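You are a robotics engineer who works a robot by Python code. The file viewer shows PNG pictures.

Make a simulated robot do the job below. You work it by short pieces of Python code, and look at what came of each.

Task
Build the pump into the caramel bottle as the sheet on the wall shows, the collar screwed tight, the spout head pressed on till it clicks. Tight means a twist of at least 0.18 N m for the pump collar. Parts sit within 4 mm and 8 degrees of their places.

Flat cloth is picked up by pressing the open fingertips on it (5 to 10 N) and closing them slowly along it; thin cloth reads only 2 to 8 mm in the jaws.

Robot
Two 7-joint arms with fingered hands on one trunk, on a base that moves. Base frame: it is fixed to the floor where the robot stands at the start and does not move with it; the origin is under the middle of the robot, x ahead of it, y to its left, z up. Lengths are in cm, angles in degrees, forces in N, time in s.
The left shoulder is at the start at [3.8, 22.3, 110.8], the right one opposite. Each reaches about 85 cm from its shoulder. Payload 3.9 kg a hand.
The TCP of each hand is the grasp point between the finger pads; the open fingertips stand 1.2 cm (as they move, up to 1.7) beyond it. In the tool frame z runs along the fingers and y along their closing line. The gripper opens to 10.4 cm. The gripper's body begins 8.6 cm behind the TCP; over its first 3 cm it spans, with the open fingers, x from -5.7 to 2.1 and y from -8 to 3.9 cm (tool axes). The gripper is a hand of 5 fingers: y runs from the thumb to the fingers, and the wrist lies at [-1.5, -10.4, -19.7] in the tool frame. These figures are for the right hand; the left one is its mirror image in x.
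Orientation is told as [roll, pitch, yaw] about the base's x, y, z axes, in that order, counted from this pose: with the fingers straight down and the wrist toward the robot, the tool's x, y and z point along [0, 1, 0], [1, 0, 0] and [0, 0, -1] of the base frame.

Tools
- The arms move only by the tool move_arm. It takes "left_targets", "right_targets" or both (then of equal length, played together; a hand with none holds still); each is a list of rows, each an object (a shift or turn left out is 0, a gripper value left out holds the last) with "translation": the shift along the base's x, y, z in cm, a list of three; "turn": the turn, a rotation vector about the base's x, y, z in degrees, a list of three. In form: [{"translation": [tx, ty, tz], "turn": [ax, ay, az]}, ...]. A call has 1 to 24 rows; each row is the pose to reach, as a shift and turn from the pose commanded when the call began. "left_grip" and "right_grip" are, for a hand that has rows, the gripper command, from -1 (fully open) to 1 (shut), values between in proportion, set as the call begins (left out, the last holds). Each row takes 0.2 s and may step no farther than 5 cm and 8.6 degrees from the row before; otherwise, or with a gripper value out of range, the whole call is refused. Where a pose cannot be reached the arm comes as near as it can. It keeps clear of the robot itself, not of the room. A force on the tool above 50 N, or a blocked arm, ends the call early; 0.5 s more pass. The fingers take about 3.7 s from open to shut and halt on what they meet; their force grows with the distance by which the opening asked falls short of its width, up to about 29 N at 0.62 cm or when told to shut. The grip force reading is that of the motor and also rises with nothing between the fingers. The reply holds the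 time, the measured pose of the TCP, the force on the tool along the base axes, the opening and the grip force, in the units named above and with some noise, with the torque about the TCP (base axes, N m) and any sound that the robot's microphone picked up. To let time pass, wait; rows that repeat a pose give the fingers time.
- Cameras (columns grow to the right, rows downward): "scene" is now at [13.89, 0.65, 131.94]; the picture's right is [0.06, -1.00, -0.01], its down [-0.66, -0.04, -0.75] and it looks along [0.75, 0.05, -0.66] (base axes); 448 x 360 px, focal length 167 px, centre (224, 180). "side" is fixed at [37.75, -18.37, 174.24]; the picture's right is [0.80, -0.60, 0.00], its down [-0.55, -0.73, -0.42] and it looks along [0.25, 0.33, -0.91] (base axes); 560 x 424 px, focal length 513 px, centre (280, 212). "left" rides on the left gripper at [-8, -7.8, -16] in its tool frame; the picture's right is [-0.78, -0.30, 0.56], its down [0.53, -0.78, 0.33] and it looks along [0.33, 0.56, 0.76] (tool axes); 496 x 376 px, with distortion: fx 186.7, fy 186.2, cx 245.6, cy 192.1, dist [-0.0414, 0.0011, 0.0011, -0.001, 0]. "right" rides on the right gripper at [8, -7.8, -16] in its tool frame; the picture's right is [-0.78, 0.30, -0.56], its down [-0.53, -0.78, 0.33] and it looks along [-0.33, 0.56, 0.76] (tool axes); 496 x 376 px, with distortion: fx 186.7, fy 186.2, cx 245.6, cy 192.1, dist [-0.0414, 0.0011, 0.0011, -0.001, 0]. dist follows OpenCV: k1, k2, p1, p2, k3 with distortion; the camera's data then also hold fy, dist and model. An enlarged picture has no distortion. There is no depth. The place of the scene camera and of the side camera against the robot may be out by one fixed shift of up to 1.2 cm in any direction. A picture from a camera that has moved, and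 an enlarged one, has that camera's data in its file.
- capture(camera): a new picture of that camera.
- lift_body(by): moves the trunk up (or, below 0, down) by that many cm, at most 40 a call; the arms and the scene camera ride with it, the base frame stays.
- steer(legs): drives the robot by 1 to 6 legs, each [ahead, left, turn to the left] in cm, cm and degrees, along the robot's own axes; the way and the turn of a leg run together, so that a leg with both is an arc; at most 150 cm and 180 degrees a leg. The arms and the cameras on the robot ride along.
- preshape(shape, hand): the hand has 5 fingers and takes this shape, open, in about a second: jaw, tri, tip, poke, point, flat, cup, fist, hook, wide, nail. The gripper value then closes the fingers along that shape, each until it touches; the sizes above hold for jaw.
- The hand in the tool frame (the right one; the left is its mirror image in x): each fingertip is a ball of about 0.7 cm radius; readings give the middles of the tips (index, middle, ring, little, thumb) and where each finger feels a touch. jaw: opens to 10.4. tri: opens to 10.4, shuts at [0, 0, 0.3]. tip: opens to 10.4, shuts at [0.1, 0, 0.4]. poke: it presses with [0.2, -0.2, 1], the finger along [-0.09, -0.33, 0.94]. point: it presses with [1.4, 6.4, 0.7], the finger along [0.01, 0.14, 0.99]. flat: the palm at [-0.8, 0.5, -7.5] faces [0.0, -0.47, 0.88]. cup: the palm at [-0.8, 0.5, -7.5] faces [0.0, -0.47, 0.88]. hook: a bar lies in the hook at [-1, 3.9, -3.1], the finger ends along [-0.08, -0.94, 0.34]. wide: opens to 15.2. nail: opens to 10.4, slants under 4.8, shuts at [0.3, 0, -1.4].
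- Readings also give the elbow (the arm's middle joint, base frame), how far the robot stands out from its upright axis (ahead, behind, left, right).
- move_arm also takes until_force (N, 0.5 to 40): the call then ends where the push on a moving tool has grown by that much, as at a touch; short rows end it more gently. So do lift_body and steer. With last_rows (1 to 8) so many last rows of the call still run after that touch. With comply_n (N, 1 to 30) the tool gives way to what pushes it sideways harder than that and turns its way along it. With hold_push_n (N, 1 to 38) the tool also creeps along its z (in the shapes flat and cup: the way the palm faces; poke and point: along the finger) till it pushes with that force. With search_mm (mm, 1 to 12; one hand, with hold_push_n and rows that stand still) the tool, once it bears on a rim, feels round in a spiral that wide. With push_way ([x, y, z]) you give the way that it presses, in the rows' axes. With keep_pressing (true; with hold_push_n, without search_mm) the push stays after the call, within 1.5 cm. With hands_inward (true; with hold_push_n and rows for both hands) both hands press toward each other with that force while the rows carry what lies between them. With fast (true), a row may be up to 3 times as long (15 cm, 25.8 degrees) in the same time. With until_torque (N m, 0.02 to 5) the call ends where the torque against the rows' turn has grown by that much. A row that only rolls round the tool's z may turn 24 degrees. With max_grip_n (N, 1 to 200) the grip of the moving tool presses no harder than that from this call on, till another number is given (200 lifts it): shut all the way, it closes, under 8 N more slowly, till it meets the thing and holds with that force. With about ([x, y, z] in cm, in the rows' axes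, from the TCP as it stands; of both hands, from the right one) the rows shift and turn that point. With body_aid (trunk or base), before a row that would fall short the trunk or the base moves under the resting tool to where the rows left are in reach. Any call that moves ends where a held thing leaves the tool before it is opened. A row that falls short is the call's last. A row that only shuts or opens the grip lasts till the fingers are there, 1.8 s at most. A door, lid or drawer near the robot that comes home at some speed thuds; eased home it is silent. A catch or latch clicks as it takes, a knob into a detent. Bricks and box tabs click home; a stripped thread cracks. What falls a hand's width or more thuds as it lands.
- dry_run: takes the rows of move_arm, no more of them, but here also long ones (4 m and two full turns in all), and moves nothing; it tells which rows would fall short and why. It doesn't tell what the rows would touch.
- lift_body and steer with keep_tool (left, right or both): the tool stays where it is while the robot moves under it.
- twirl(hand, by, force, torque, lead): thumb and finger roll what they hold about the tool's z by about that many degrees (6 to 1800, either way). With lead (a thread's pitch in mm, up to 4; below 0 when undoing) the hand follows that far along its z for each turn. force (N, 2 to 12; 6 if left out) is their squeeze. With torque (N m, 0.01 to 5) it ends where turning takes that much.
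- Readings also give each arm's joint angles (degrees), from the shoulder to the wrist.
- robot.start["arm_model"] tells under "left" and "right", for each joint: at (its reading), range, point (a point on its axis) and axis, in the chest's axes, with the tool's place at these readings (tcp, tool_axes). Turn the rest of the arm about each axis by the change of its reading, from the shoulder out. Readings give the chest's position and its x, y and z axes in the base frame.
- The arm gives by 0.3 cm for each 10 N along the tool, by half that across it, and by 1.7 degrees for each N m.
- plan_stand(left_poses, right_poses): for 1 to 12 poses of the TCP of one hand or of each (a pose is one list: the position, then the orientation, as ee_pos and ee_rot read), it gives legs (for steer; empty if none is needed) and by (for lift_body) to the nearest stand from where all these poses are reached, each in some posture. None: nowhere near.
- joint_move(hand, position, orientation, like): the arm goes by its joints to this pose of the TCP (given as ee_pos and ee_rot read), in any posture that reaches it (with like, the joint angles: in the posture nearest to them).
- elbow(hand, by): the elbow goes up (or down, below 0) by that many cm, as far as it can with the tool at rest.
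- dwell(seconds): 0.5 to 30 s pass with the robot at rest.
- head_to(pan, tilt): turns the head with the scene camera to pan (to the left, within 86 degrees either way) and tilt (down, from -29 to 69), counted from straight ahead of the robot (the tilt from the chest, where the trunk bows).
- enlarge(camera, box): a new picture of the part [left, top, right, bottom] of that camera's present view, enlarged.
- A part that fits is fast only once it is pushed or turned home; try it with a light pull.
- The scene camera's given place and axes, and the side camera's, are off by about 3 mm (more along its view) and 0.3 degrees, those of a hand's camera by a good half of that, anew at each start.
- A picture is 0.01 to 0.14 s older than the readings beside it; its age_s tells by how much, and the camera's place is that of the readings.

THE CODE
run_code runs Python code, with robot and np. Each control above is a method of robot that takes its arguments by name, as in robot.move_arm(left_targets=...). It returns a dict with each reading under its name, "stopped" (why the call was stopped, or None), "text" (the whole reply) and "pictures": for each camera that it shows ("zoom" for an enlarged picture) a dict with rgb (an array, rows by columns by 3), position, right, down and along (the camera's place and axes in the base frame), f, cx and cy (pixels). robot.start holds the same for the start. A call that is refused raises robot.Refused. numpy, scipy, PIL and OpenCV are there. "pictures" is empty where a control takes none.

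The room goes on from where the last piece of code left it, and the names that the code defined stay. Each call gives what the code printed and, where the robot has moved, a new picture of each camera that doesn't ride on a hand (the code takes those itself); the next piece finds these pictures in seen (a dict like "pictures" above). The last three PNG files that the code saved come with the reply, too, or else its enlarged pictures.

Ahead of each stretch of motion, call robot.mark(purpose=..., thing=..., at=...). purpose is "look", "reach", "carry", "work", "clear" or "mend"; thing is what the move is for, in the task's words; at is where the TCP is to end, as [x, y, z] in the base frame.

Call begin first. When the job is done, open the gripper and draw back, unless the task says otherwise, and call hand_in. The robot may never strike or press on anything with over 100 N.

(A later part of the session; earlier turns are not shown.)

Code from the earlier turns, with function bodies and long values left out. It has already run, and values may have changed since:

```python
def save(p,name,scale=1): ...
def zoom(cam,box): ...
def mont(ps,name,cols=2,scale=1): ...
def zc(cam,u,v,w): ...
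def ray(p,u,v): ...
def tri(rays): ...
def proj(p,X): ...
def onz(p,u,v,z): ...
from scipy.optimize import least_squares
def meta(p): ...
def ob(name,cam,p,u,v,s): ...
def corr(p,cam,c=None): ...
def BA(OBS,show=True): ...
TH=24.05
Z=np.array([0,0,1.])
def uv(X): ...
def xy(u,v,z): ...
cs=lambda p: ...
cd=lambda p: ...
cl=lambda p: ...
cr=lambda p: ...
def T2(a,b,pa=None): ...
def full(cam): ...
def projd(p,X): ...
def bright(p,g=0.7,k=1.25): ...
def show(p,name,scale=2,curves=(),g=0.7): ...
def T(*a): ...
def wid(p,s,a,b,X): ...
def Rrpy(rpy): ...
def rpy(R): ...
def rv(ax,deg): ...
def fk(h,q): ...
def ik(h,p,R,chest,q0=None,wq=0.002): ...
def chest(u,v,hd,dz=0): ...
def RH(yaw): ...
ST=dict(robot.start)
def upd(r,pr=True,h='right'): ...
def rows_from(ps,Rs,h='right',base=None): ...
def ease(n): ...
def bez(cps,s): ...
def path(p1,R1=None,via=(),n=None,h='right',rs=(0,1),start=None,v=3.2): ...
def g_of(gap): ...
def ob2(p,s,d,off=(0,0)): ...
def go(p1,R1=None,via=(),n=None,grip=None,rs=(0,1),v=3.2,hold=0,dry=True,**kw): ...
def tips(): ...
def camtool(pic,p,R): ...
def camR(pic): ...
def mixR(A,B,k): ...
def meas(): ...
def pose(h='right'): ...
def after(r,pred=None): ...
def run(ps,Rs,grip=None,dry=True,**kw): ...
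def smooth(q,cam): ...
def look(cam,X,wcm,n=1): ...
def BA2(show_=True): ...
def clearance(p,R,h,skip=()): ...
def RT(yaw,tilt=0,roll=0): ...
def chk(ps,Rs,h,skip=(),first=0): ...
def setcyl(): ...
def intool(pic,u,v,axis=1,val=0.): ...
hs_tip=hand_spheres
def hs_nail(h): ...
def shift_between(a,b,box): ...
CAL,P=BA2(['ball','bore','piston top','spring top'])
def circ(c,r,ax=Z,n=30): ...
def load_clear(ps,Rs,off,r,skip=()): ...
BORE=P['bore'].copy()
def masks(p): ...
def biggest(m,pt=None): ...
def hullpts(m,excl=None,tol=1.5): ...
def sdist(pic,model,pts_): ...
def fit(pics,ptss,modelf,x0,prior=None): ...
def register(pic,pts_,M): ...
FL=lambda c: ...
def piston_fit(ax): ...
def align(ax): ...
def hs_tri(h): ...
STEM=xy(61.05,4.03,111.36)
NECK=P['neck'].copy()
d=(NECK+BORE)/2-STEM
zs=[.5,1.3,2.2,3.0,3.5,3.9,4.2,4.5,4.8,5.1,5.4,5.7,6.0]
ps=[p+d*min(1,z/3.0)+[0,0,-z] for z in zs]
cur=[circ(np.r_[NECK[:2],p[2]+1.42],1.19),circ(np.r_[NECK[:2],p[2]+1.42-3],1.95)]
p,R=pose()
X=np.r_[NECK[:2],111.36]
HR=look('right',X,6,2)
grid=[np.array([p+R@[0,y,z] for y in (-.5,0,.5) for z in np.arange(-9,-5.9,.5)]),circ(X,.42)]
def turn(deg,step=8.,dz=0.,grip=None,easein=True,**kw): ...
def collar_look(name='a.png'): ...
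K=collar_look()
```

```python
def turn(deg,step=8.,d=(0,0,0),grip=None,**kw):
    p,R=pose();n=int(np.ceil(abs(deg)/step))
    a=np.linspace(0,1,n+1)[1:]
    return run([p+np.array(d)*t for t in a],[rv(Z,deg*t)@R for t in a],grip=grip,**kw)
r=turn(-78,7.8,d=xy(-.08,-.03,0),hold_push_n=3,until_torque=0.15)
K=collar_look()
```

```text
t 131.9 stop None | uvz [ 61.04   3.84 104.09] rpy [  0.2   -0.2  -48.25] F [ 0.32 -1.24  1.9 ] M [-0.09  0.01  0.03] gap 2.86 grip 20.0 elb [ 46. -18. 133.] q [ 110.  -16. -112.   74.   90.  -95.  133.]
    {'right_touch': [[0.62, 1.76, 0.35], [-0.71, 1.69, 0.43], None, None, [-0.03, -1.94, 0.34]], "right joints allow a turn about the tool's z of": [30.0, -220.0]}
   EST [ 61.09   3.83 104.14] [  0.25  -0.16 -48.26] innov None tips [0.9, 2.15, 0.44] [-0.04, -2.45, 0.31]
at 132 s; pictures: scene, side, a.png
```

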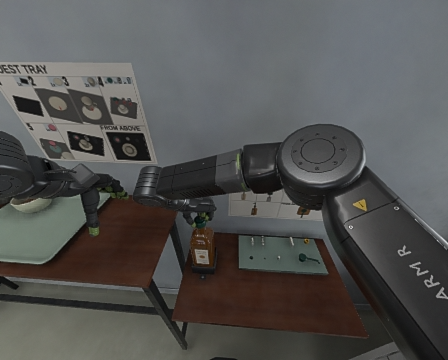

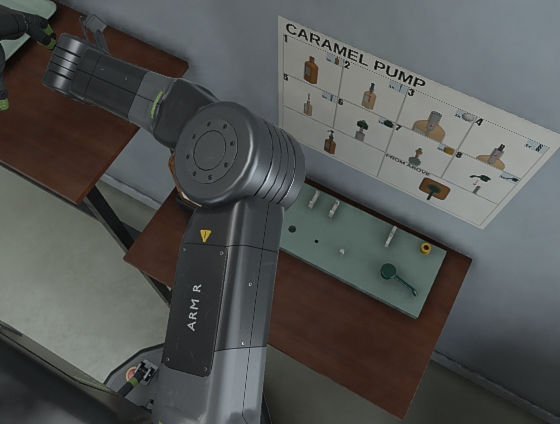

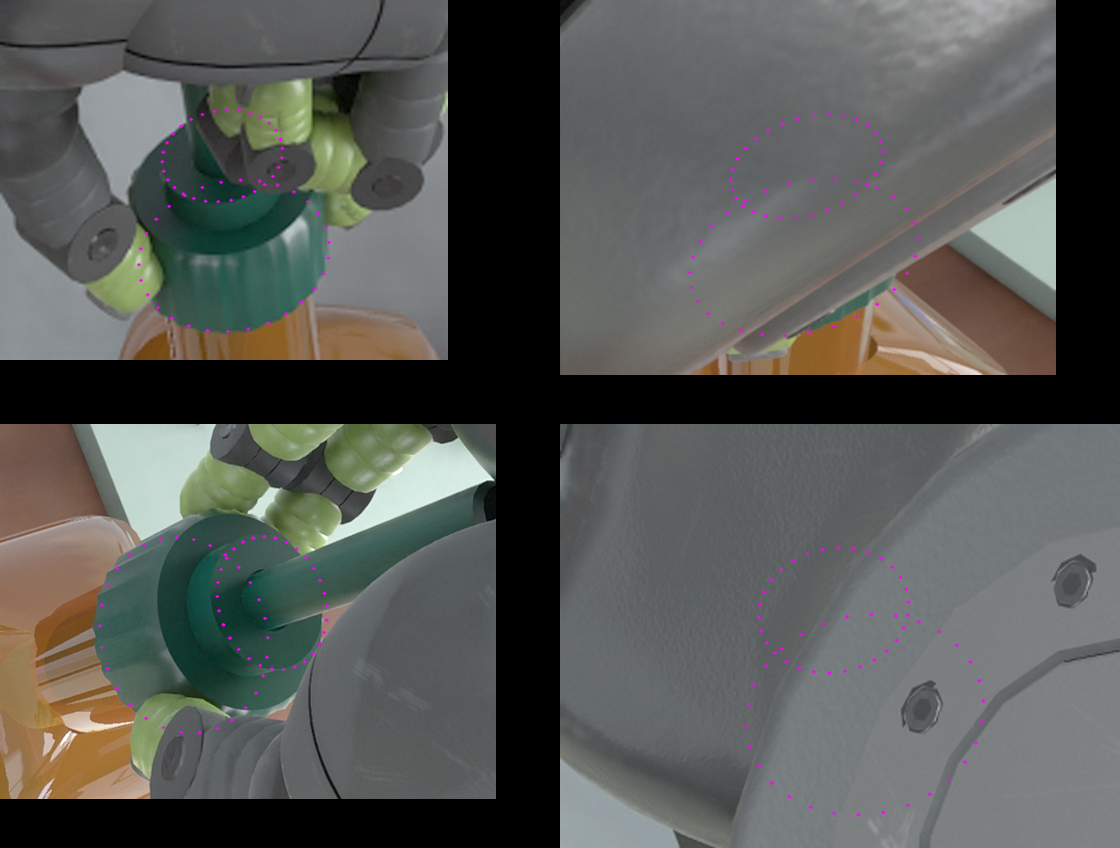

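```python
AX=xy(61.03,3.76,0)
def back(yaw1=105,z=None):
    p,R=pose();y0=rpy(R)[2]-TH
    pt=np.r_[AX[:2],p[2] if z is None else z]
    run([p],[R],grip=g_of(4.8),max_grip_n=30)
    p,R=pose()
    n=int(np.ceil((yaw1-y0)/8.3));s=np.linspace(0,1,n+1)[1:]
    return run([p+(pt-p)*t for t in s],[RT(y0+(yaw1-y0)*t) for t in s])
back()
p,R=pose()
K=[look(c,BORE+[0,0,.6],7,2) for c in ('scene','left','right','side')]
def COLM(c): return np.vstack([circ(c,1.93,n=48),circ(c+[0,0,1.85],1.93,n=48),circ(c+[0,0,3.0],1.19,n=48)])
cb=np.r_[NECK[:2],102.55]
mont([show(k,None,1.4,[COLM(cb)]) for k in K],'a.png',2)
```

```text
t 133.4 stop None | uvz [ 61.04   3.93 104.07] rpy [  0.1    0.   -47.95] F [ 0.64 -0.29 -0.6 ] M [0.03 0.01 0.01] gap 4.81 grip 0.1 elb [ 46. -18. 133.] q [ 110.  -16. -112.   74.   90.  -95.  133.]
    {'left_mean force': [0.22, 0.09, 0.05], 'right_mean force': [0.91, -0.34, 1.13], "right joints allow a turn about the tool's z of": [30.0, -220.0]}
   EST [ 61.03   3.87 104.1 ] [  0.16  -0.08 -48.1 ] innov [-0.11  0.08 -0.08] tips [0.89, 3.08, 0.42] [-0.02, -3.24, 0.27]
t 137.7 stop None | uvz [ 60.86   3.92 104.08] rpy [  0.     0.1  105.35] F [ 0.27 -0.12 -0.9 ] M [ 0.    0.01 -0.01] gap 4.75 grip 0.0 elb [ 50. -32. 121.] q [ 86.  10. -82.  74. 109. -69. -46.]
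    {"right joints allow a turn about the tool's z of": [190.0, -60.0]}
   EST [ 60.98   3.8  104.13] [  0.     0.04 105.13] innov [-0.12  0.11 -0.05] tips [0.89, 3.08, 0.42] [-0.02, -3.24, 0.27]
at 138 s; pictures: scene, side, a.png
```

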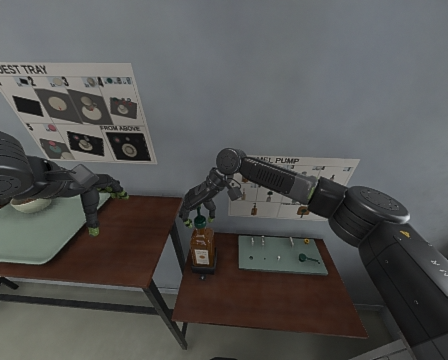

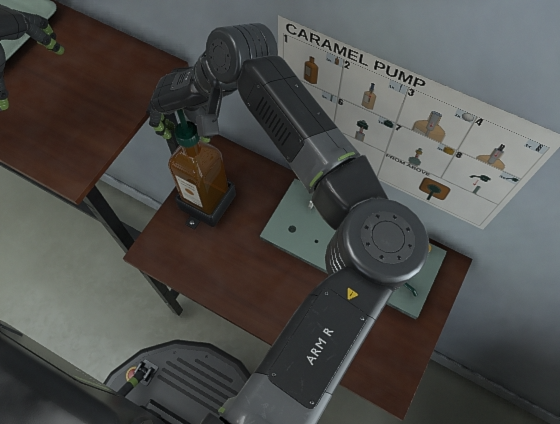

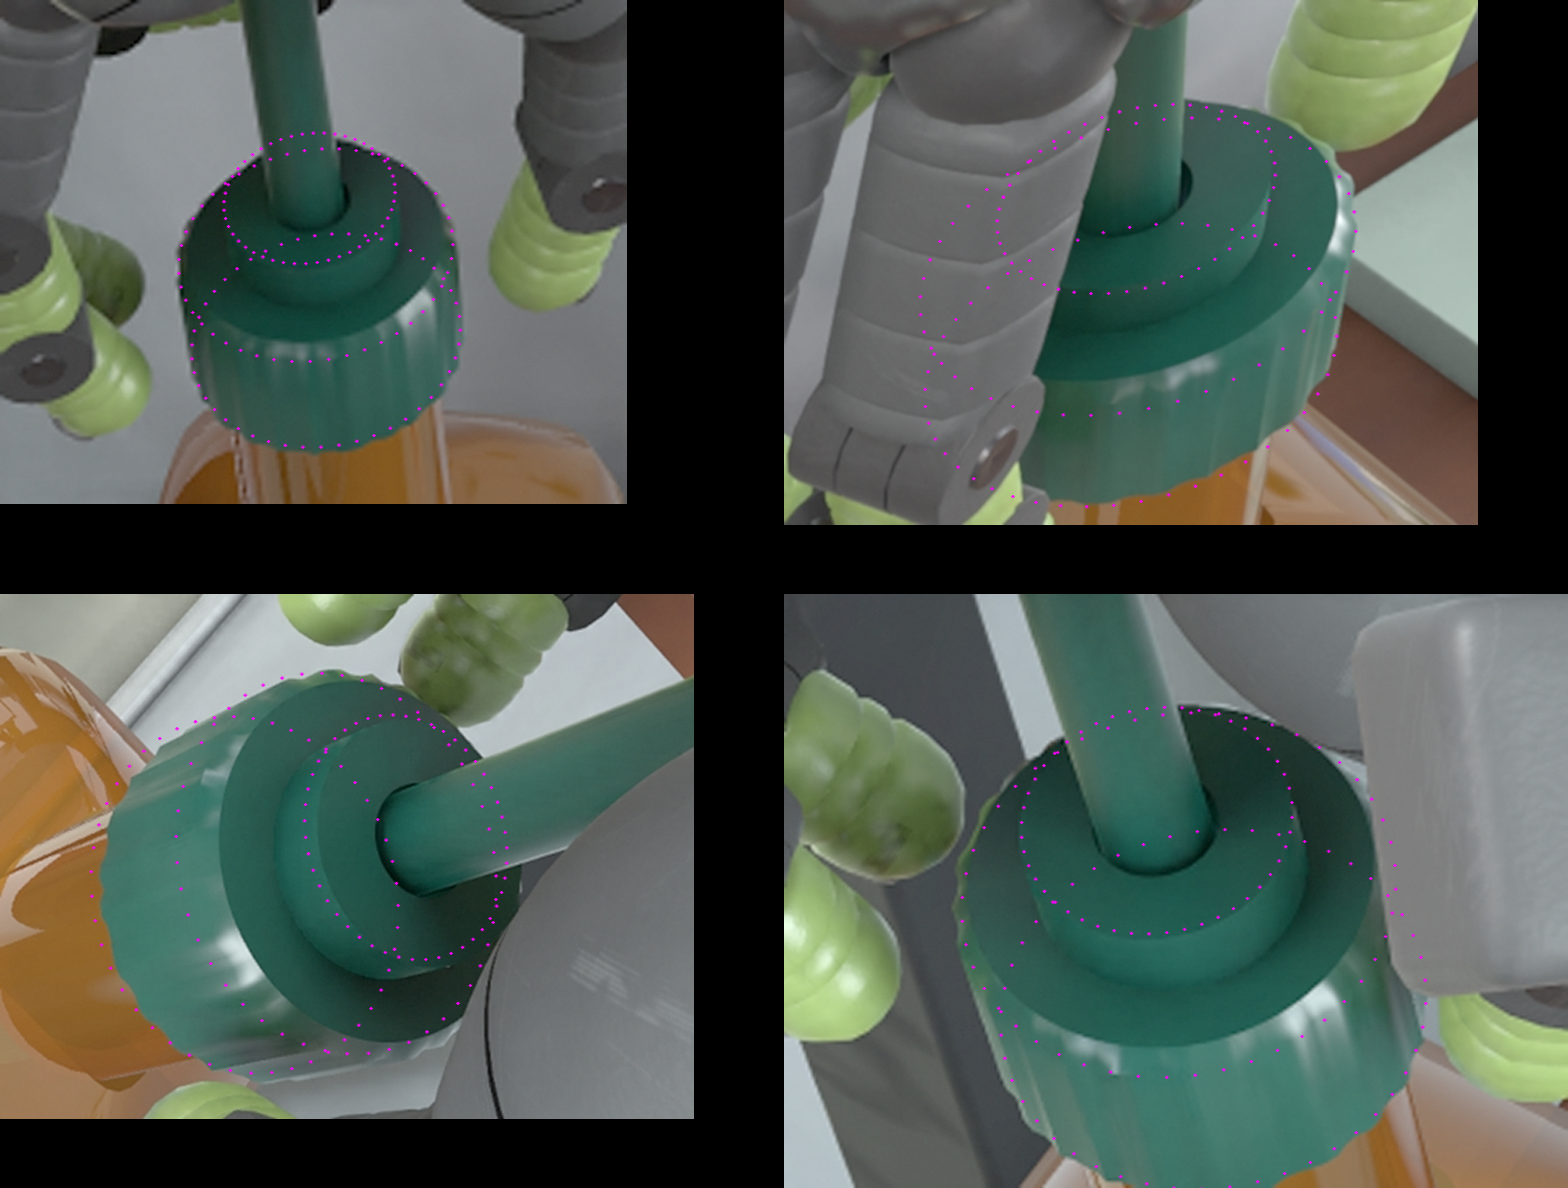

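```python
AX=xy(61.08,3.78,0)
def grip_at(z,f=20):
    p,R=pose();pt=np.r_[AX[:2],z]
    return run([p+(pt-p)*t for t in (.3,.6,1,1,1)],[R]*5,grip=1,max_grip_n=f)
def collar_z():
    ks=[look(c,np.r_[NECK[:2],102.5],7,1) for c in ('scene','side')];out=[]
    for k in ks:
        m=masks(k)['green'];q=hullpts(m);c=proj(k,np.r_[NECK[:2],102.3]);q=q[q[:,1]>c[1]+15]
        s=least_squares(lambda x:sdist(k,COLM(np.r_[NECK[:2],x[0]]),q),[102.3],loss='cauchy',f_scale=2);out.append(round(float(s.x[0]),3))
    print('collar bottom z',out);return out
collar_z()
grip_at(104.38)
r=turn(-150,7.9,hold_push_n=2.5,until_torque=0.15)
K=collar_look()
```

```text
collar bottom z [102.448, 102.461]
t 140.0 stop None | uvz [ 60.97   3.76 104.16] rpy [  0.1    0.2  105.15] F [-0.31  0.03 -3.8 ] M [-0.01  0.03 -0.03] gap 2.83 grip 20.1 elb [ 50. -32. 121.] q [ 86.  10. -82.  73. 109. -69. -46.]
    {'left_mean force': [-0.08, -0.04, -0.22], 'right_mean force': [-0.14, 0.24, -2.87], 'right_touch': [[0.68, 1.63, 0.39], [-0.72, 1.83, 0.4], None, None, [-0.03, -1.88, 0.3]], "right joints allow a turn about the tool's z of": [190.0, -60.0]}
   EST [ 61.06   3.75 104.29] [  0.02   0.09 105.13] innov [-0.06 -0.09 -0.27] tips [0.93, 2.04, 0.45] [-0.08, -2.43, 0.27]
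t 144.3 stop None | uvz [ 61.06   3.78 103.83] rpy [ -0.1    0.1  -44.75] F [ 0.14 -0.17  2.5 ] M [ 0.01 -0.    0.04] gap 2.83 grip 20.2 elb [ 49. -20. 123.] q [  90.  -11.  -90.   76.   61. -114.  125.]
    {'right_touch': [[0.81, 1.76, 0.39], [-0.7, 1.74, 0.48], None, None, [0.15, -1.93, 0.32]], "right joints allow a turn about the tool's z of": [40.0, -210.0]}
   EST [ 61.13   3.73 103.87] [ -0.09   0.09 -44.8 ] innov None tips [1.05, 2.13, 0.42] [0.1, -2.37, 0.25]
at 144 s; pictures: scene, side, a.png
```

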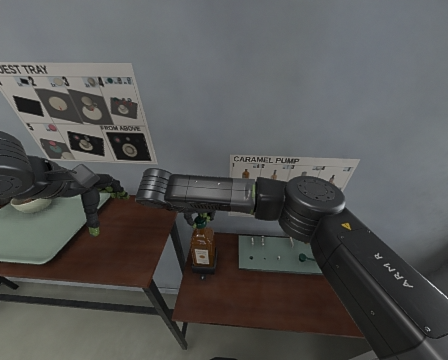

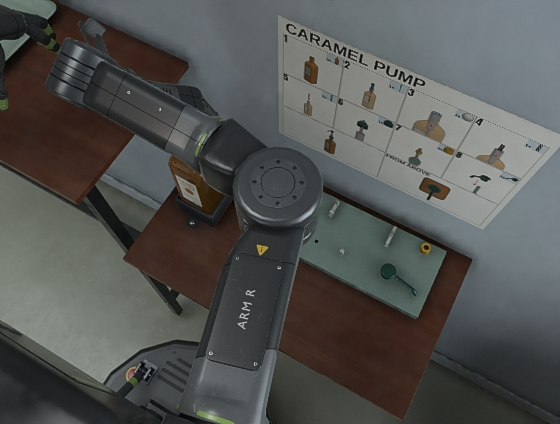

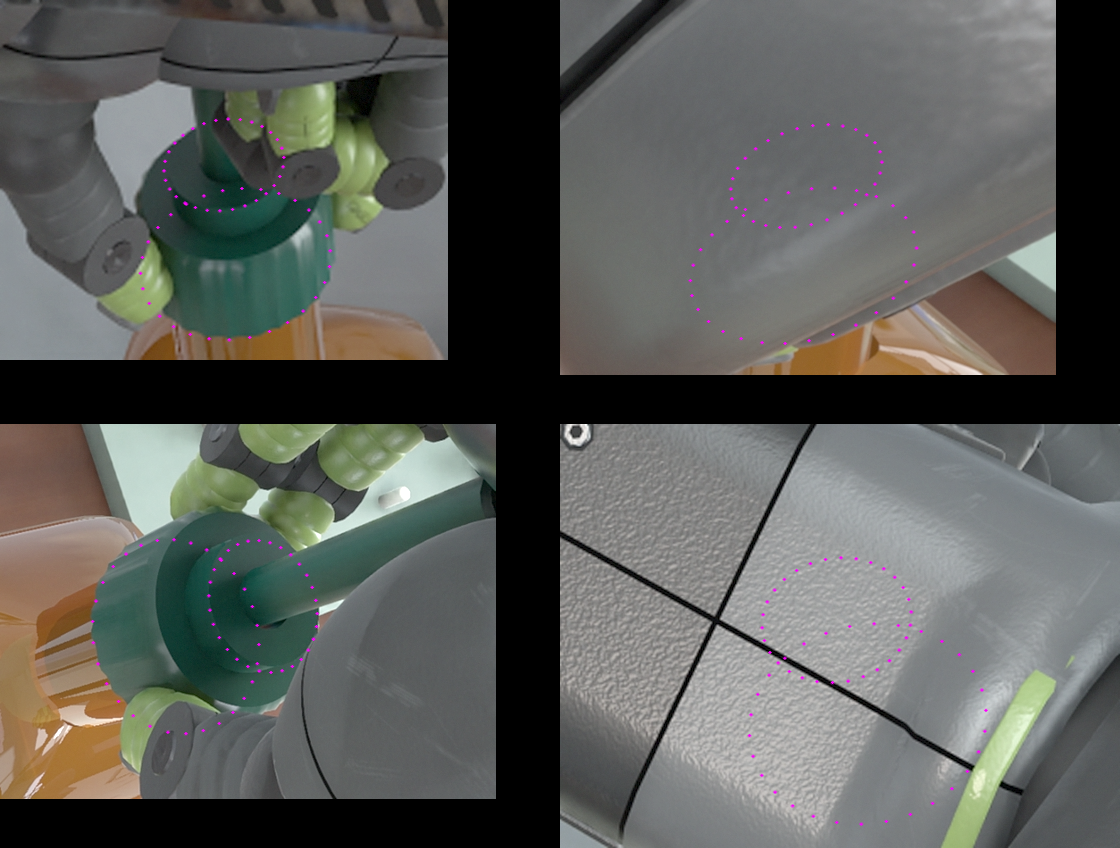

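```python
AX=xy(61.06,3.8,0)
back(105,104.25)
cz=collar_z()
def grip_now(f=20):
    p,R=pose();return run([p],[R],grip=1,max_grip_n=f)
grip_now(24)
r=turn(-145,7.9,hold_push_n=2,until_torque=0.15)
K=collar_look()
```

```text
t 145.8 stop None | uvz [ 61.06   3.81 103.81] rpy [ -0.2    0.1  -44.75] F [ 0.29 -0.57 -0.6 ] M [ 0.02 -0.02  0.02] gap 4.75 grip 0.1 elb [ 49. -20. 124.] q [  90.  -11.  -90.   76.   61. -114.  125.]
    {'left_mean force': [0.19, 0.05, -0.23], 'right_mean force': [0.13, 0.19, 0.48], "right joints allow a turn about the tool's z of": [40.0, -210.0]}
   EST [ 61.13   3.74 103.86] [ -0.14   0.09 -44.81] innov [ 0.    0.02 -0.02] tips [0.96, 3.12, 0.44] [-0.03, -3.16, 0.22]
t 150.1 stop None | uvz [ 60.87   3.87 104.12] rpy [  0.3   -0.1  104.95] F [ 0.34  0.51 -0.5 ] M [-0.01  0.    0.04] gap 4.75 grip 0.1 elb [ 50. -32. 120.] q [ 85.  10. -80.  74. 108. -70. -45.]
    {"right joints allow a turn about the tool's z of": [190.0, -60.0]}
   EST [ 61.     3.78 104.21] [  0.09  -0.04 105.  ] innov [-0.16 -0.04 -0.1 ] tips [0.96, 3.12, 0.44] [-0.03, -3.16, 0.22]
collar bottom z [102.403, 102.348]
t 151.6 stop None | uvz [ 60.87   3.86 104.07] rpy [  0.3   -0.2  104.65] F [ 0.21  0.23 -0.7 ] M [0.03 0.01 0.01] gap 2.93 grip 19.2 elb [ 50. -32. 120.] q [ 85.  10. -80.  74. 107. -70. -45.]
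    {'left_mean force': [0.01, -0.05, -0.06], 'right_mean force': [-0.23, 0.4, -0.15], 'right_touch': [[0.74, 1.71, 0.44], [-0.62, 1.75, 0.36], None, None, [0.14, -1.96, 0.39]], "right joints allow a turn about the tool's z of": [190.0, -60.0]}
   EST [ 60.97   3.77 104.18] [  0.15  -0.06 104.89] innov [-0.09 -0.06 -0.09] tips [0.92, 1.97, 0.38] [0.0, -2.42, 0.32]
t 155.8 stop None | uvz [ 61.05   3.89 103.88] rpy [  0.     0.   -39.95] F [2.04 0.4  2.  ] M [-0.02 -0.02 -0.01] gap 2.77 grip 23.5 elb [ 49. -21. 123.] q [  89.  -10.  -88.   79.   57. -114.  121.]
    {'right_touch': [[0.7, 1.76, 0.34], [-0.69, 1.84, 0.4], None, None, [0.12, -1.91, 0.37]], "right joints allow a turn about the tool's z of": [40.0, -210.0]}
   EST [ 61.02   3.85 103.95] [ -0.04   0.04 -40.  ] innov None tips [1.07, 1.94, 0.41] [0.03, -2.4, 0.31]
at 156 s; pictures: scene, side, a.png
```

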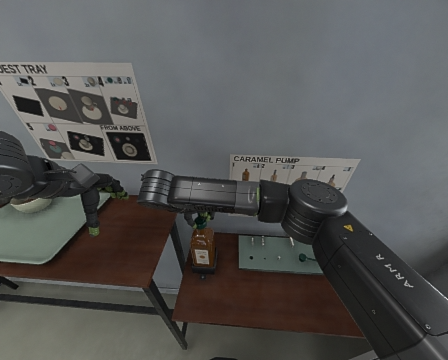

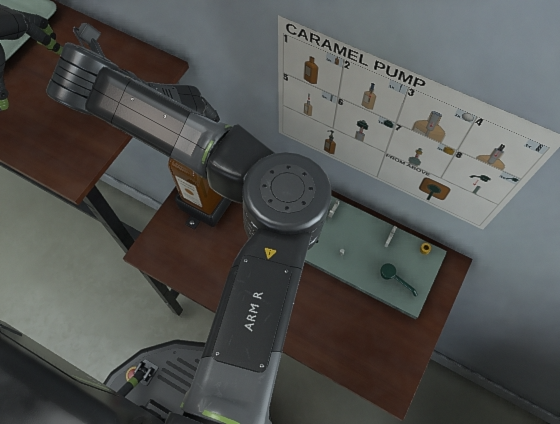

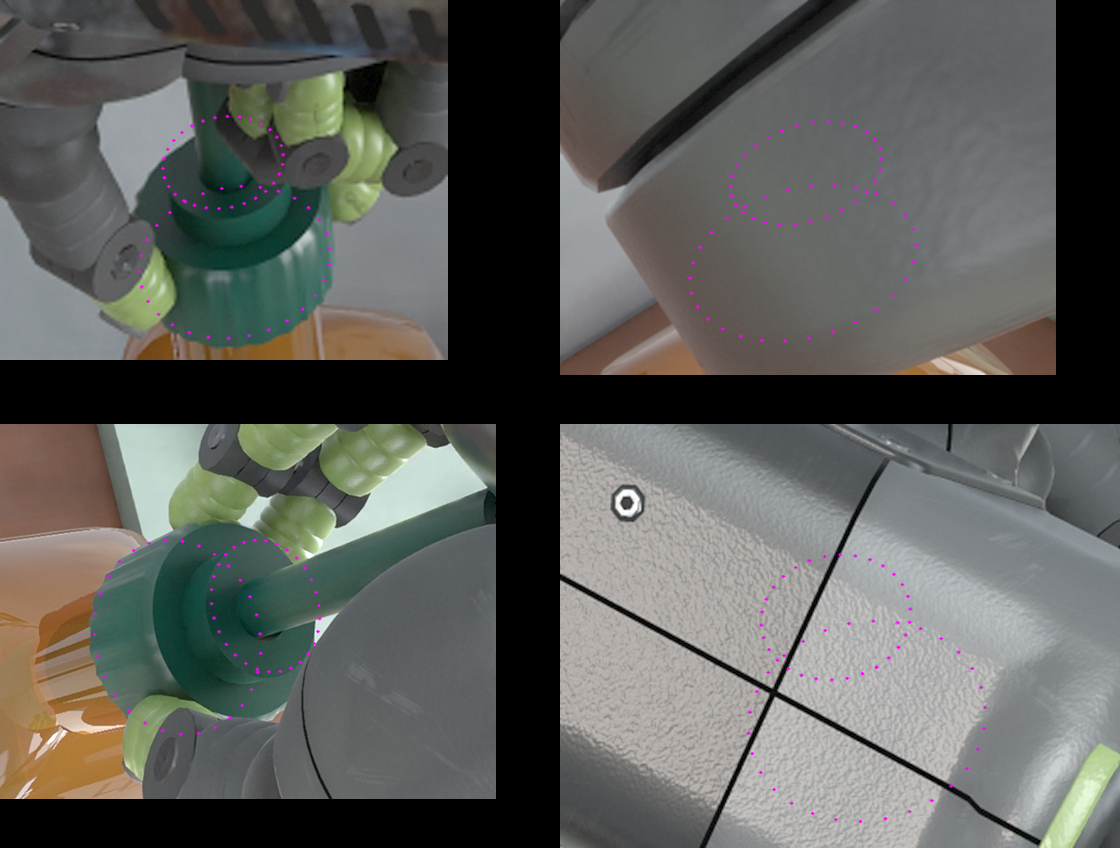

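```python
AX=xy(61.1,3.8,0)
back(105,104.15)
cz=collar_z()
grip_now(24)
r=turn(-145,7.9,hold_push_n=2,until_torque=0.15)
K=collar_look()
```

```text
t 157.3 stop None | uvz [ 60.85   3.85 103.86] rpy [ -0.1    0.1  -39.95] F [-0.23  0.21 -0.2 ] M [ 0.01 -0.03 -0.02] gap 4.83 grip 0.0 elb [ 49. -21. 123.] q [  89.  -10.  -88.   79.   57. -114.  121.]
    {'left_mean force': [-0.13, 0.02, -0.14], 'right_mean force': [0.7, 0.51, 1.2], "right joints allow a turn about the tool's z of": [40.0, -210.0]}
   EST [ 60.97   3.86 103.89] [ -0.08   0.1  -39.99] innov [-0.1   0.02 -0.1 ] tips [0.85, 3.1, 0.42] [0.0, -3.21, 0.31]
t 161.3 stop None | uvz [ 60.94   3.78 104.25] rpy [  0.4   -0.1  104.95] F [ 0.27 -0.12  0.2 ] M [ 0.04 -0.01 -0.02] gap 4.81 grip 0.1 elb [ 49. -32. 121.] q [ 85.   9. -80.  73. 108. -70. -45.]
    {"right joints allow a turn about the tool's z of": [190.0, -60.0]}
   EST [ 61.06   3.79 104.17] [  0.13  -0.01 104.94] innov [-0.11 -0.03  0.04] tips [0.85, 3.1, 0.42] [0.0, -3.21, 0.31]
collar bottom z [102.325, 102.198]
t 162.8 stop None | uvz [ 61.04   3.66 104.01] rpy [  0.5    0.   104.65] F [ 0.99 -0.22  0.2 ] M [-0.04 -0.02  0.  ] gap 2.82 grip 24.3 elb [ 49. -32. 121.] q [ 85.  10. -80.  73. 108. -70. -45.]
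    {'left_mean force': [-0.23, 0.12, 0.07], 'right_mean force': [-0.12, 0.06, -0.13], 'right_touch': [[0.68, 1.85, 0.33], [-0.65, 1.79, 0.3], None, None, [-0.04, -1.91, 0.31]], "right joints allow a turn about the tool's z of": [190.0, -60.0]}
   EST [ 61.04   3.76 104.14] [  0.24   0.02 104.82] innov [-0.05 -0.07 -0.08] tips [0.97, 2.16, 0.3] [0.01, -2.39, 0.35]
t 167.2 stop None | uvz [ 60.94   3.68 103.93] rpy [  0.    -0.1  -40.15] F [ 1.   -0.45  0.5 ] M [ 0.02 -0.02  0.01] gap 2.68 grip 24.4 elb [ 49. -21. 123.] q [  90.  -10.  -89.   79.   58. -113.  122.]
    {'right_touch': [[0.78, 1.78, 0.41], [-0.79, 1.82, 0.39], None, None, [0.09, -1.9, 0.21]], "right joints allow a turn about the tool's z of": [40.0, -210.0]}
   EST [ 60.95   3.67 103.95] [  0.04  -0.08 -40.13] innov None tips [0.97, 2.16, 0.3] [0.16, -2.34, 0.25]
at 167 s; pictures: scene, side, a.png
```

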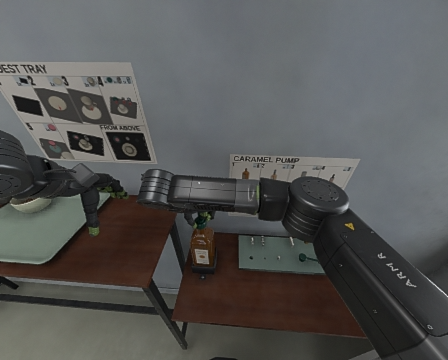

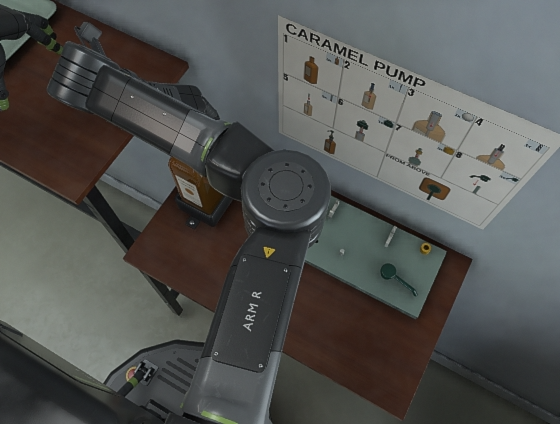

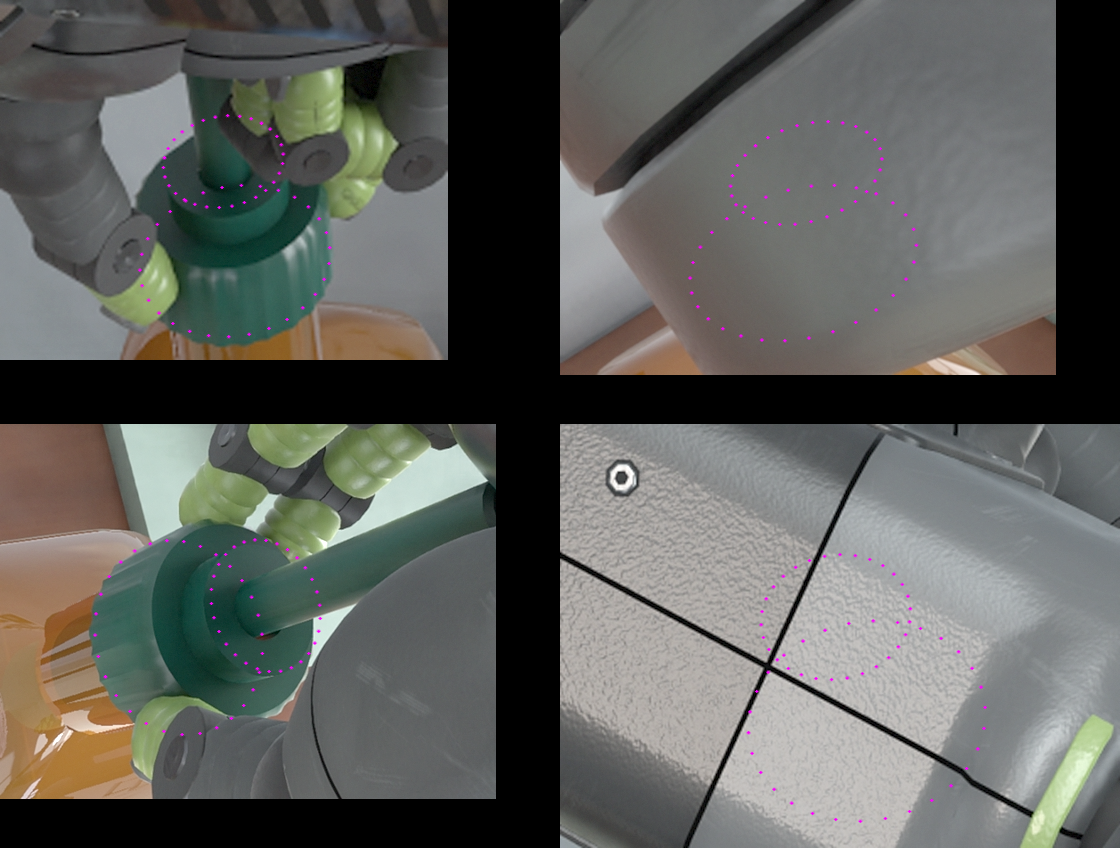

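```python
back(105,104.05)
cz=collar_z()
K=[look(c,BORE+[0,0,-2],12,1) for c in ('scene','left','right','side')]
mont([show(k,None,1.3,[COLM(np.r_[NECK[:2],np.mean(cz)]),circ(np.r_[NECK[:2],100],1.52)]) for k in K],'a.png',2)
```

```text
t 168.7 stop None | uvz [ 60.95   3.7  103.91] rpy [  0.1   -0.2  -40.15] F [-0.03  0.67 -0.9 ] M [ 0.01 -0.   -0.02] gap 4.87 grip 0.0 elb [ 49. -21. 123.] q [  90.  -10.  -89.   79.   58. -113.  122.]
    {'left_mean force': [-0.09, 0.01, -0.01], 'right_mean force': [0.39, -0.13, 0.63], "right joints allow a turn about the tool's z of": [40.0, -210.0]}
   EST [ 61.     3.7  103.95] [  0.07  -0.13 -40.12] innov [0.09 0.07 0.  ] tips [0.95, 3.09, 0.42] [0.03, -3.31, 0.31]
t 172.8 stop None | uvz [ 61.06   3.94 104.05] rpy [  0.2    0.3  105.05] F [ 0.41 -0.07  0.3 ] M [-0.02 -0.    0.  ] gap 4.87 grip 0.0 elb [ 49. -32. 121.] q [ 85.   9. -81.  73. 108. -70. -46.]
    {"right joints allow a turn about the tool's z of": [180.0, -60.0]}
   EST [ 61.1    3.81 104.06] [  0.04   0.11 105.04] innov [0.   0.01 0.01] tips [0.95, 3.09, 0.42] [0.03, -3.31, 0.31]
collar bottom z [102.09, 101.999]
at 173 s; pictures: scene, side, a.png
```

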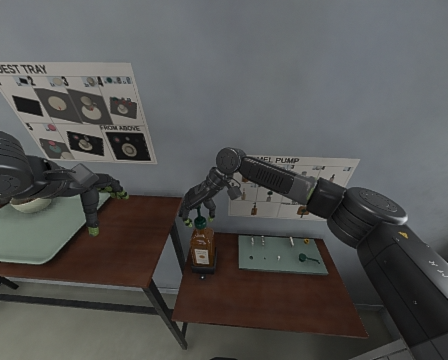

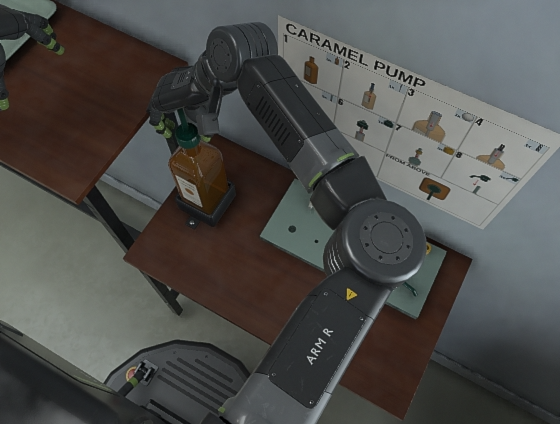

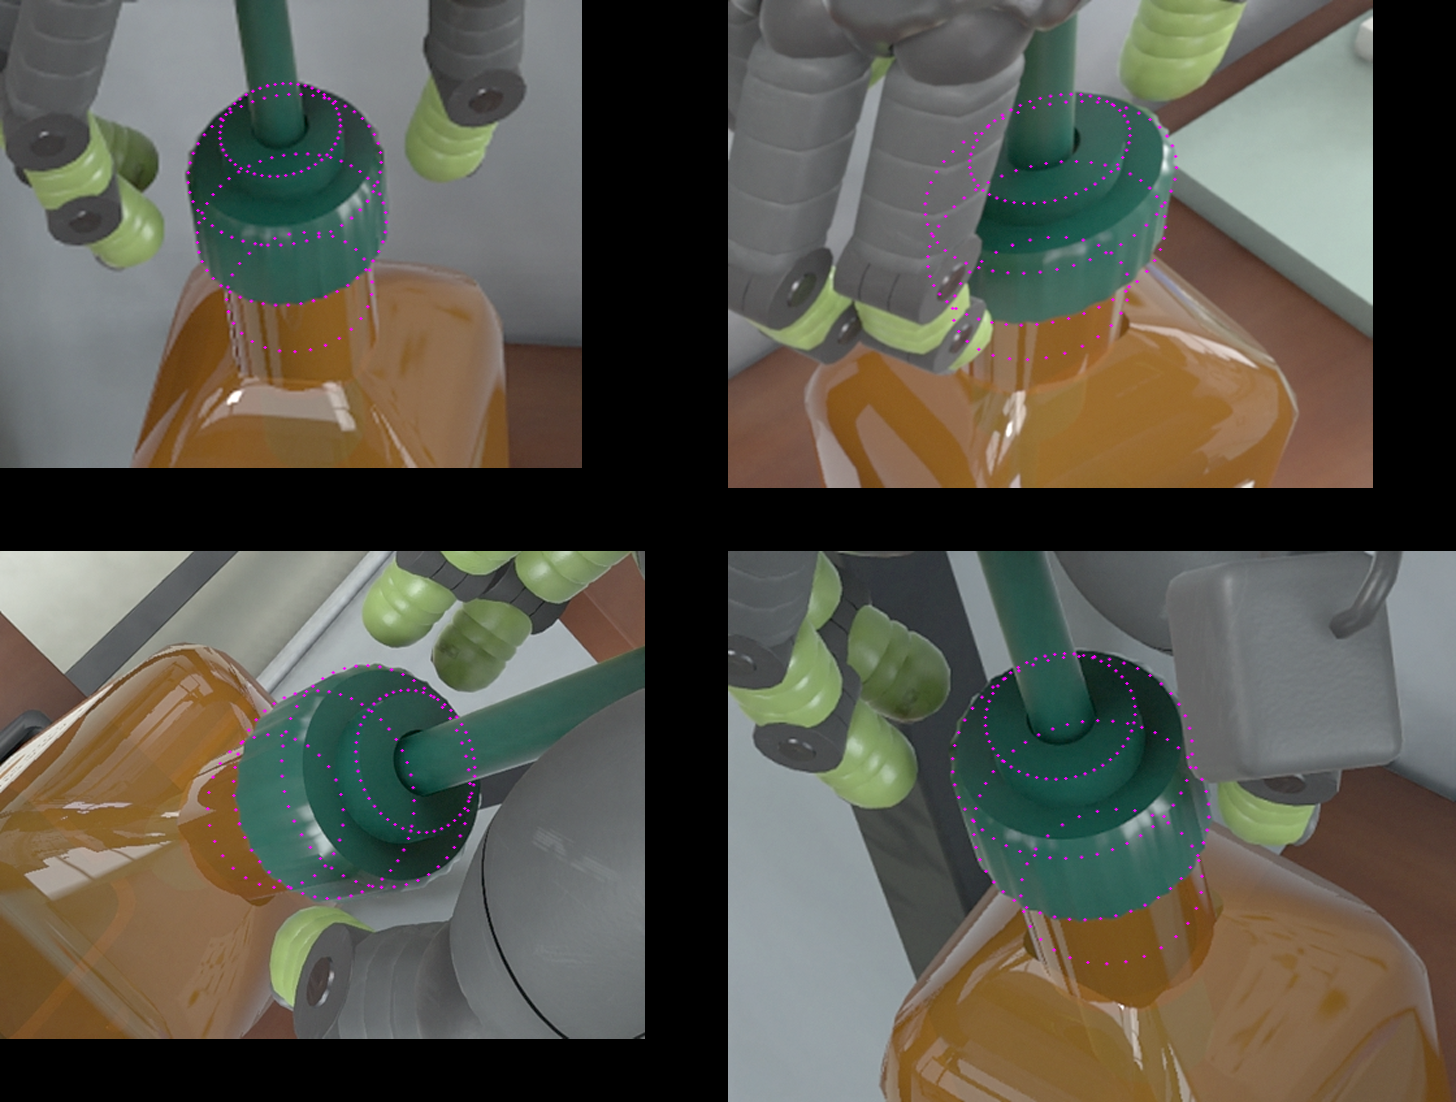

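```python
p,R=pose()
run([p+[0,0,-.12]]*4,[R]*4,grip=1,max_grip_n=24)
r=turn(-144,6.0,hold_push_n=2,until_torque=0.10)
K=collar_look()
```

```text
t 174.1 stop None | uvz [ 61.17   3.85 103.85] rpy [  0.2    0.   104.95] F [ 1.05 -0.36  0.4 ] M [ 0.02  0.05 -0.02] gap 3.15 grip 16.5 elb [ 50. -32. 121.] q [ 85.   9. -80.  73. 108. -70. -46.]
    {'left_mean force': [0.01, -0.01, -0.03], 'right_mean force': [0.04, 0.1, 0.05], 'right_touch': [[0.78, 1.76, 0.37], [-0.81, 1.62, 0.31], None, None, [0.04, -1.86, 0.21]], "right joints allow a turn about the tool's z of": [180.0, -60.0]}
   EST [ 61.13   3.81 103.9 ] [  0.08   0.09 105.02] innov [ 0.08  0.02 -0.1 ] tips [0.95, 2.2, 0.49] [-0.02, -2.41, 0.24]
t 179.3 stop None | uvz [ 61.04   3.78 103.7 ] rpy [  0.1    0.1  -38.85] F [-0.48 -1.32  3.8 ] M [-0.01 -0.07  0.08] gap 2.76 grip 24.3 elb [ 49. -21. 123.] q [  89.   -9.  -88.   79.   57. -112.  121.]
    {'right_touch': [[0.83, 1.76, 0.46], [-0.75, 1.69, 0.34], None, None, [-0.05, -1.98, 0.26]], "right joints allow a turn about the tool's z of": [40.0, -210.0]}
   EST [ 61.01   3.79 103.71] [  0.1    0.09 -38.85] innov None tips [0.95, 2.2, 0.49] [-0.19, -2.36, 0.33]
at 179 s; pictures: scene, side, a.png
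```

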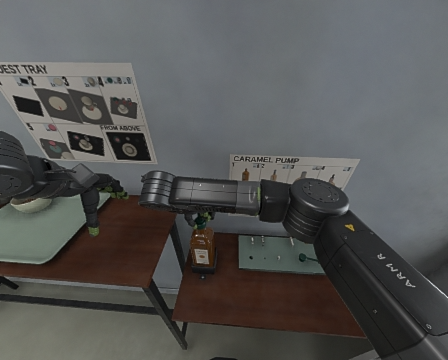

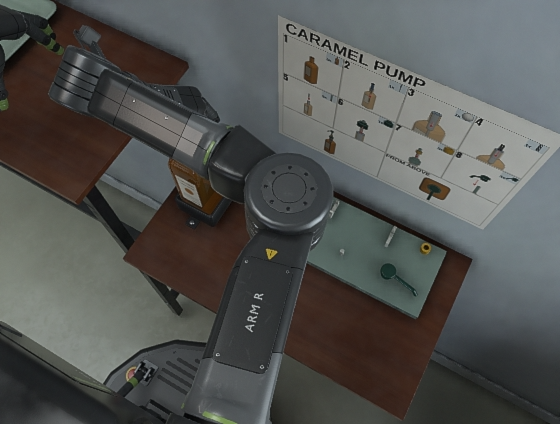

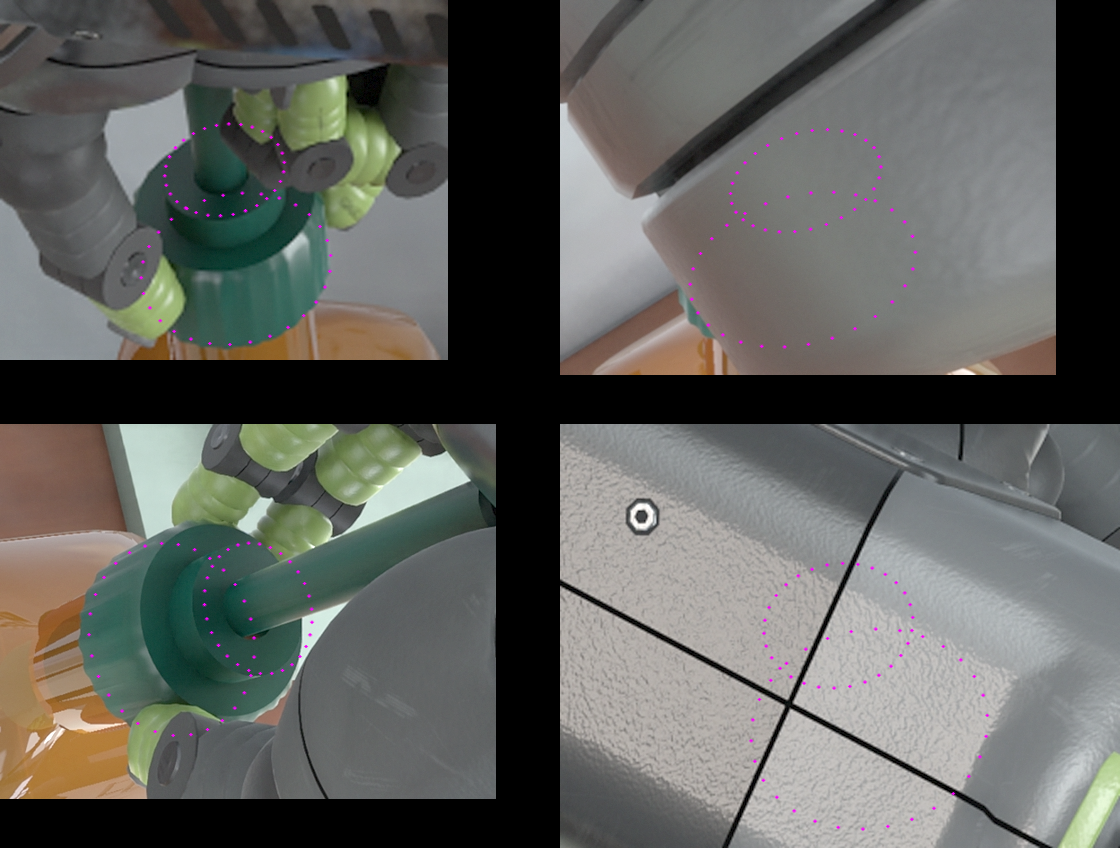

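```python
def rib(): 
    p,R=pose();return look('right',p+R@[0,0,.3],6.5,1)
Hq=[rib()]
r=turn(-16,1.6,until_torque=0.19)
Hq.append(rib())
HS=look('scene',xy(58,3.7,87),18,1)
mont([show(h,None,1.1) for h in Hq+[HS]],'a.png',3)
```

```text
t 182.1 stop stopped in row 9 (right hand): the torque grew by the amount asked; the commanded pose is now the measured one | uvz [ 61.06   3.73 103.7 ] rpy [ -0.1    0.   -50.95] F [ 0.54 -1.01  0.9 ] M [ 0.03 -0.03  0.31] gap 2.75 grip 24.1 elb [ 48. -19. 125.] q [  93.  -13.  -93.   72.   66. -113.  131.]
    {'right_touch': [[0.64, 1.68, 0.44], [-0.88, 1.65, 0.29], None, None, [-0.15, -1.95, 0.28]], "right joints allow a turn about the tool's z of": [30.0, -220.0], 'stopped in row 9 (right hand)': 'the torque grew by the amount asked; the commanded pose is now the measured one'}
   EST [ 61.03   3.7  103.65] [ -0.08   0.   -50.9 ] innov [ 0.03 -0.1  -0.06] tips [0.8, 2.17, 0.45] [-0.18, -2.4, 0.32]
at 182 s; pictures: scene, side, a.png
```

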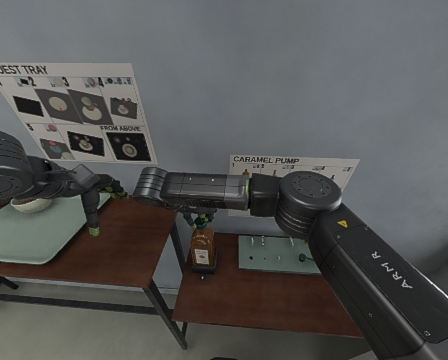

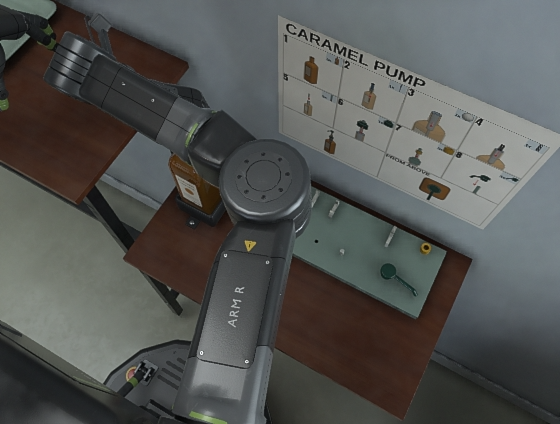

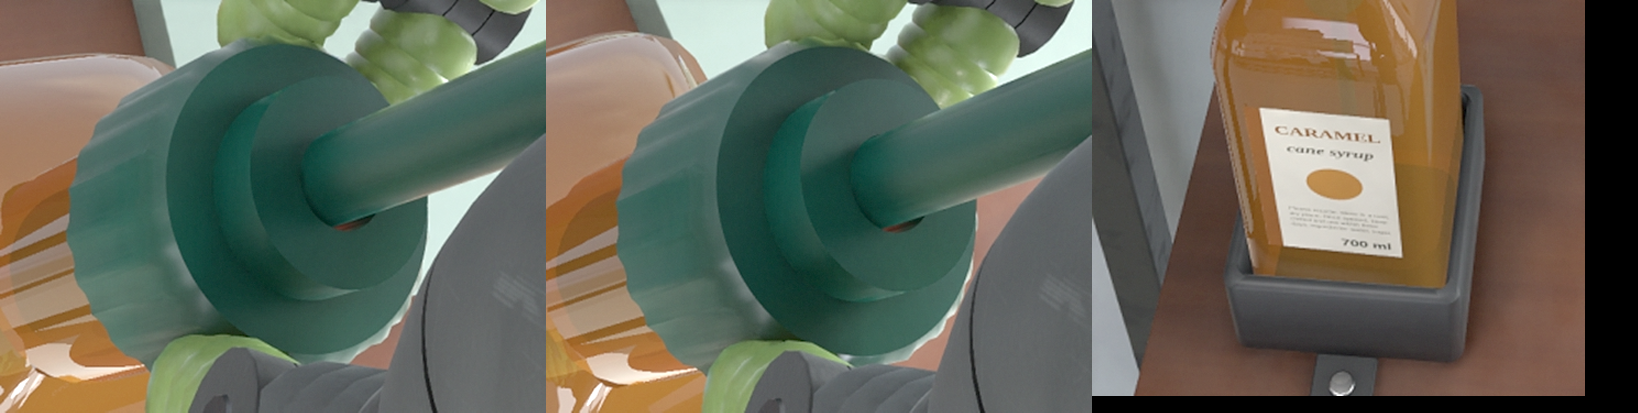

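```python
print('left force',ST['left_contact_force'],ST['left_moment'])
p,R=pose()
robot.mark(purpose='clear',thing='pump collar',at=np.r_[AX[:2],114.3].tolist())
run([p],[R],grip=g_of(4.8),max_grip_n=30)
p,R=pose()
go(np.r_[AX[:2],114.3],RT(20),rs=(.1,1))
SL=P['sleeve'].copy();print(uv(SL),uv(P['shBR']),uv(P['shBL']),uv(P['tabBR']))
robot.mark(purpose='reach',thing='yellow sleeve',at=SL.tolist())
after(robot.preshape(shape='tip',hand='right'),pose())
hand_spheres=hs_tip
for yaw in (70,80,90):
    for roll in (28,33,38):
        Rg=RT(yaw,0,roll);print(yaw,roll,clearance(np.r_[SL[:2],80.65]-Rg@[0,0,.35],Rg,2.05,skip=('sleeve',)))
K=[look(c,BORE+[0,0,3],13,1) for c in ('scene','left','right','side')]
mont([show(k,None,1.2,[circ(np.r_[NECK[:2],111.36],.42)]) for k in K],'a.png',2)
collar_z()
```

```text
left force [0.4, 0.3, 0.4] [-0.02, 0.03, 0.02]
t 183.6 stop None | uvz [ 61.09   3.77 103.68] rpy [  0.     0.   -51.45] F [ 0.86  0.71 -0.4 ] M [-0.01  0.01  0.01] gap 4.75 grip 0.1 elb [ 49. -19. 125.] q [  93.  -13.  -93.   72.   66. -113.  131.]
    {'left_mean force': [0.08, -0.05, 0.17], 'right_mean force': [0.04, -0.52, 0.27], "right joints allow a turn about the tool's z of": [30.0, -220.0]}
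   EST [ 61.07   3.74 103.65] [ -0.07   0.01 -51.2 ] innov [0.07 0.08 0.  ] tips [0.85, 3.17, 0.36] [0.03, -3.22, 0.33]
t 186.9 stop None | uvz [ 61.06   3.82 114.31] rpy [-0.1   0.1  20.05] F [-0.04 -0.09  0.2 ] M [-0.04  0.01 -0.01] gap 4.75 grip 0.0 elb [ 49. -31. 130.] q [102.   8. -83.  96.  68. -84.  68.]
    {"right joints allow a turn about the tool's z of": [90.0, -130.0]}
   EST [ 61.09   3.82 114.31] [-0.03  0.04 20.01] innov [-0.02  0.05  0.03] tips [0.85, 3.17, 0.36] [0.03, -3.22, 0.33]
[ 71.99 -40.07  81.11] [ 75.72 -46.88  90.16] [76.18 -5.04 90.25] [ 75.4  -49.19  78.21]
t 187.8 stop None | uvz [ 61.06   3.82 114.36] rpy [-0.1   0.1  19.95] F [0.26 0.1  0.2 ] M [0.01 0.01 0.  ] gap 9.75 grip 0.1 elb [ 49. -31. 130.] q [102.   8. -83.  96.  68. -84.  69.]
   EST [ 61.09   3.83 114.33] [-0.04  0.06 19.99] innov [-0.01  0.03  0.06] tips [0.11, 5.7, 0.35] [-0.05, -5.9, 0.1]
70 28 [('wall', 1.12), ('cr22', 1.59), ('cr23', 1.72)]
70 33 [('cr22', 1.51), ('wall', 1.62), ('cr23', 1.66)]
70 38 [('cr22', 1.44), ('cr21', 1.56), ('cr23', 1.63)]
80 28 [('wall', 1.25), ('cr21', 1.83), ('cr22', 1.91)]
80 33 [('cr21', 1.66), ('wall', 1.77), ('cr20', 1.82)]
80 38 [('cr21', 1.51), ('cr20', 1.65), ('cr22', 1.91)]
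90 28 [('wall', 1.44), ('cr21', 1.89), ('cr20', 1.99)]
90 33 [('cr21', 1.81), ('cr20', 1.87), ('wall', 1.96)]
90 38 [('cr21', 1.73), ('cr20', 1.77), ('cr22', 2.42)]
collar bottom z [102.061, 101.871]
at 188 s; pictures: scene, side, a.png
```

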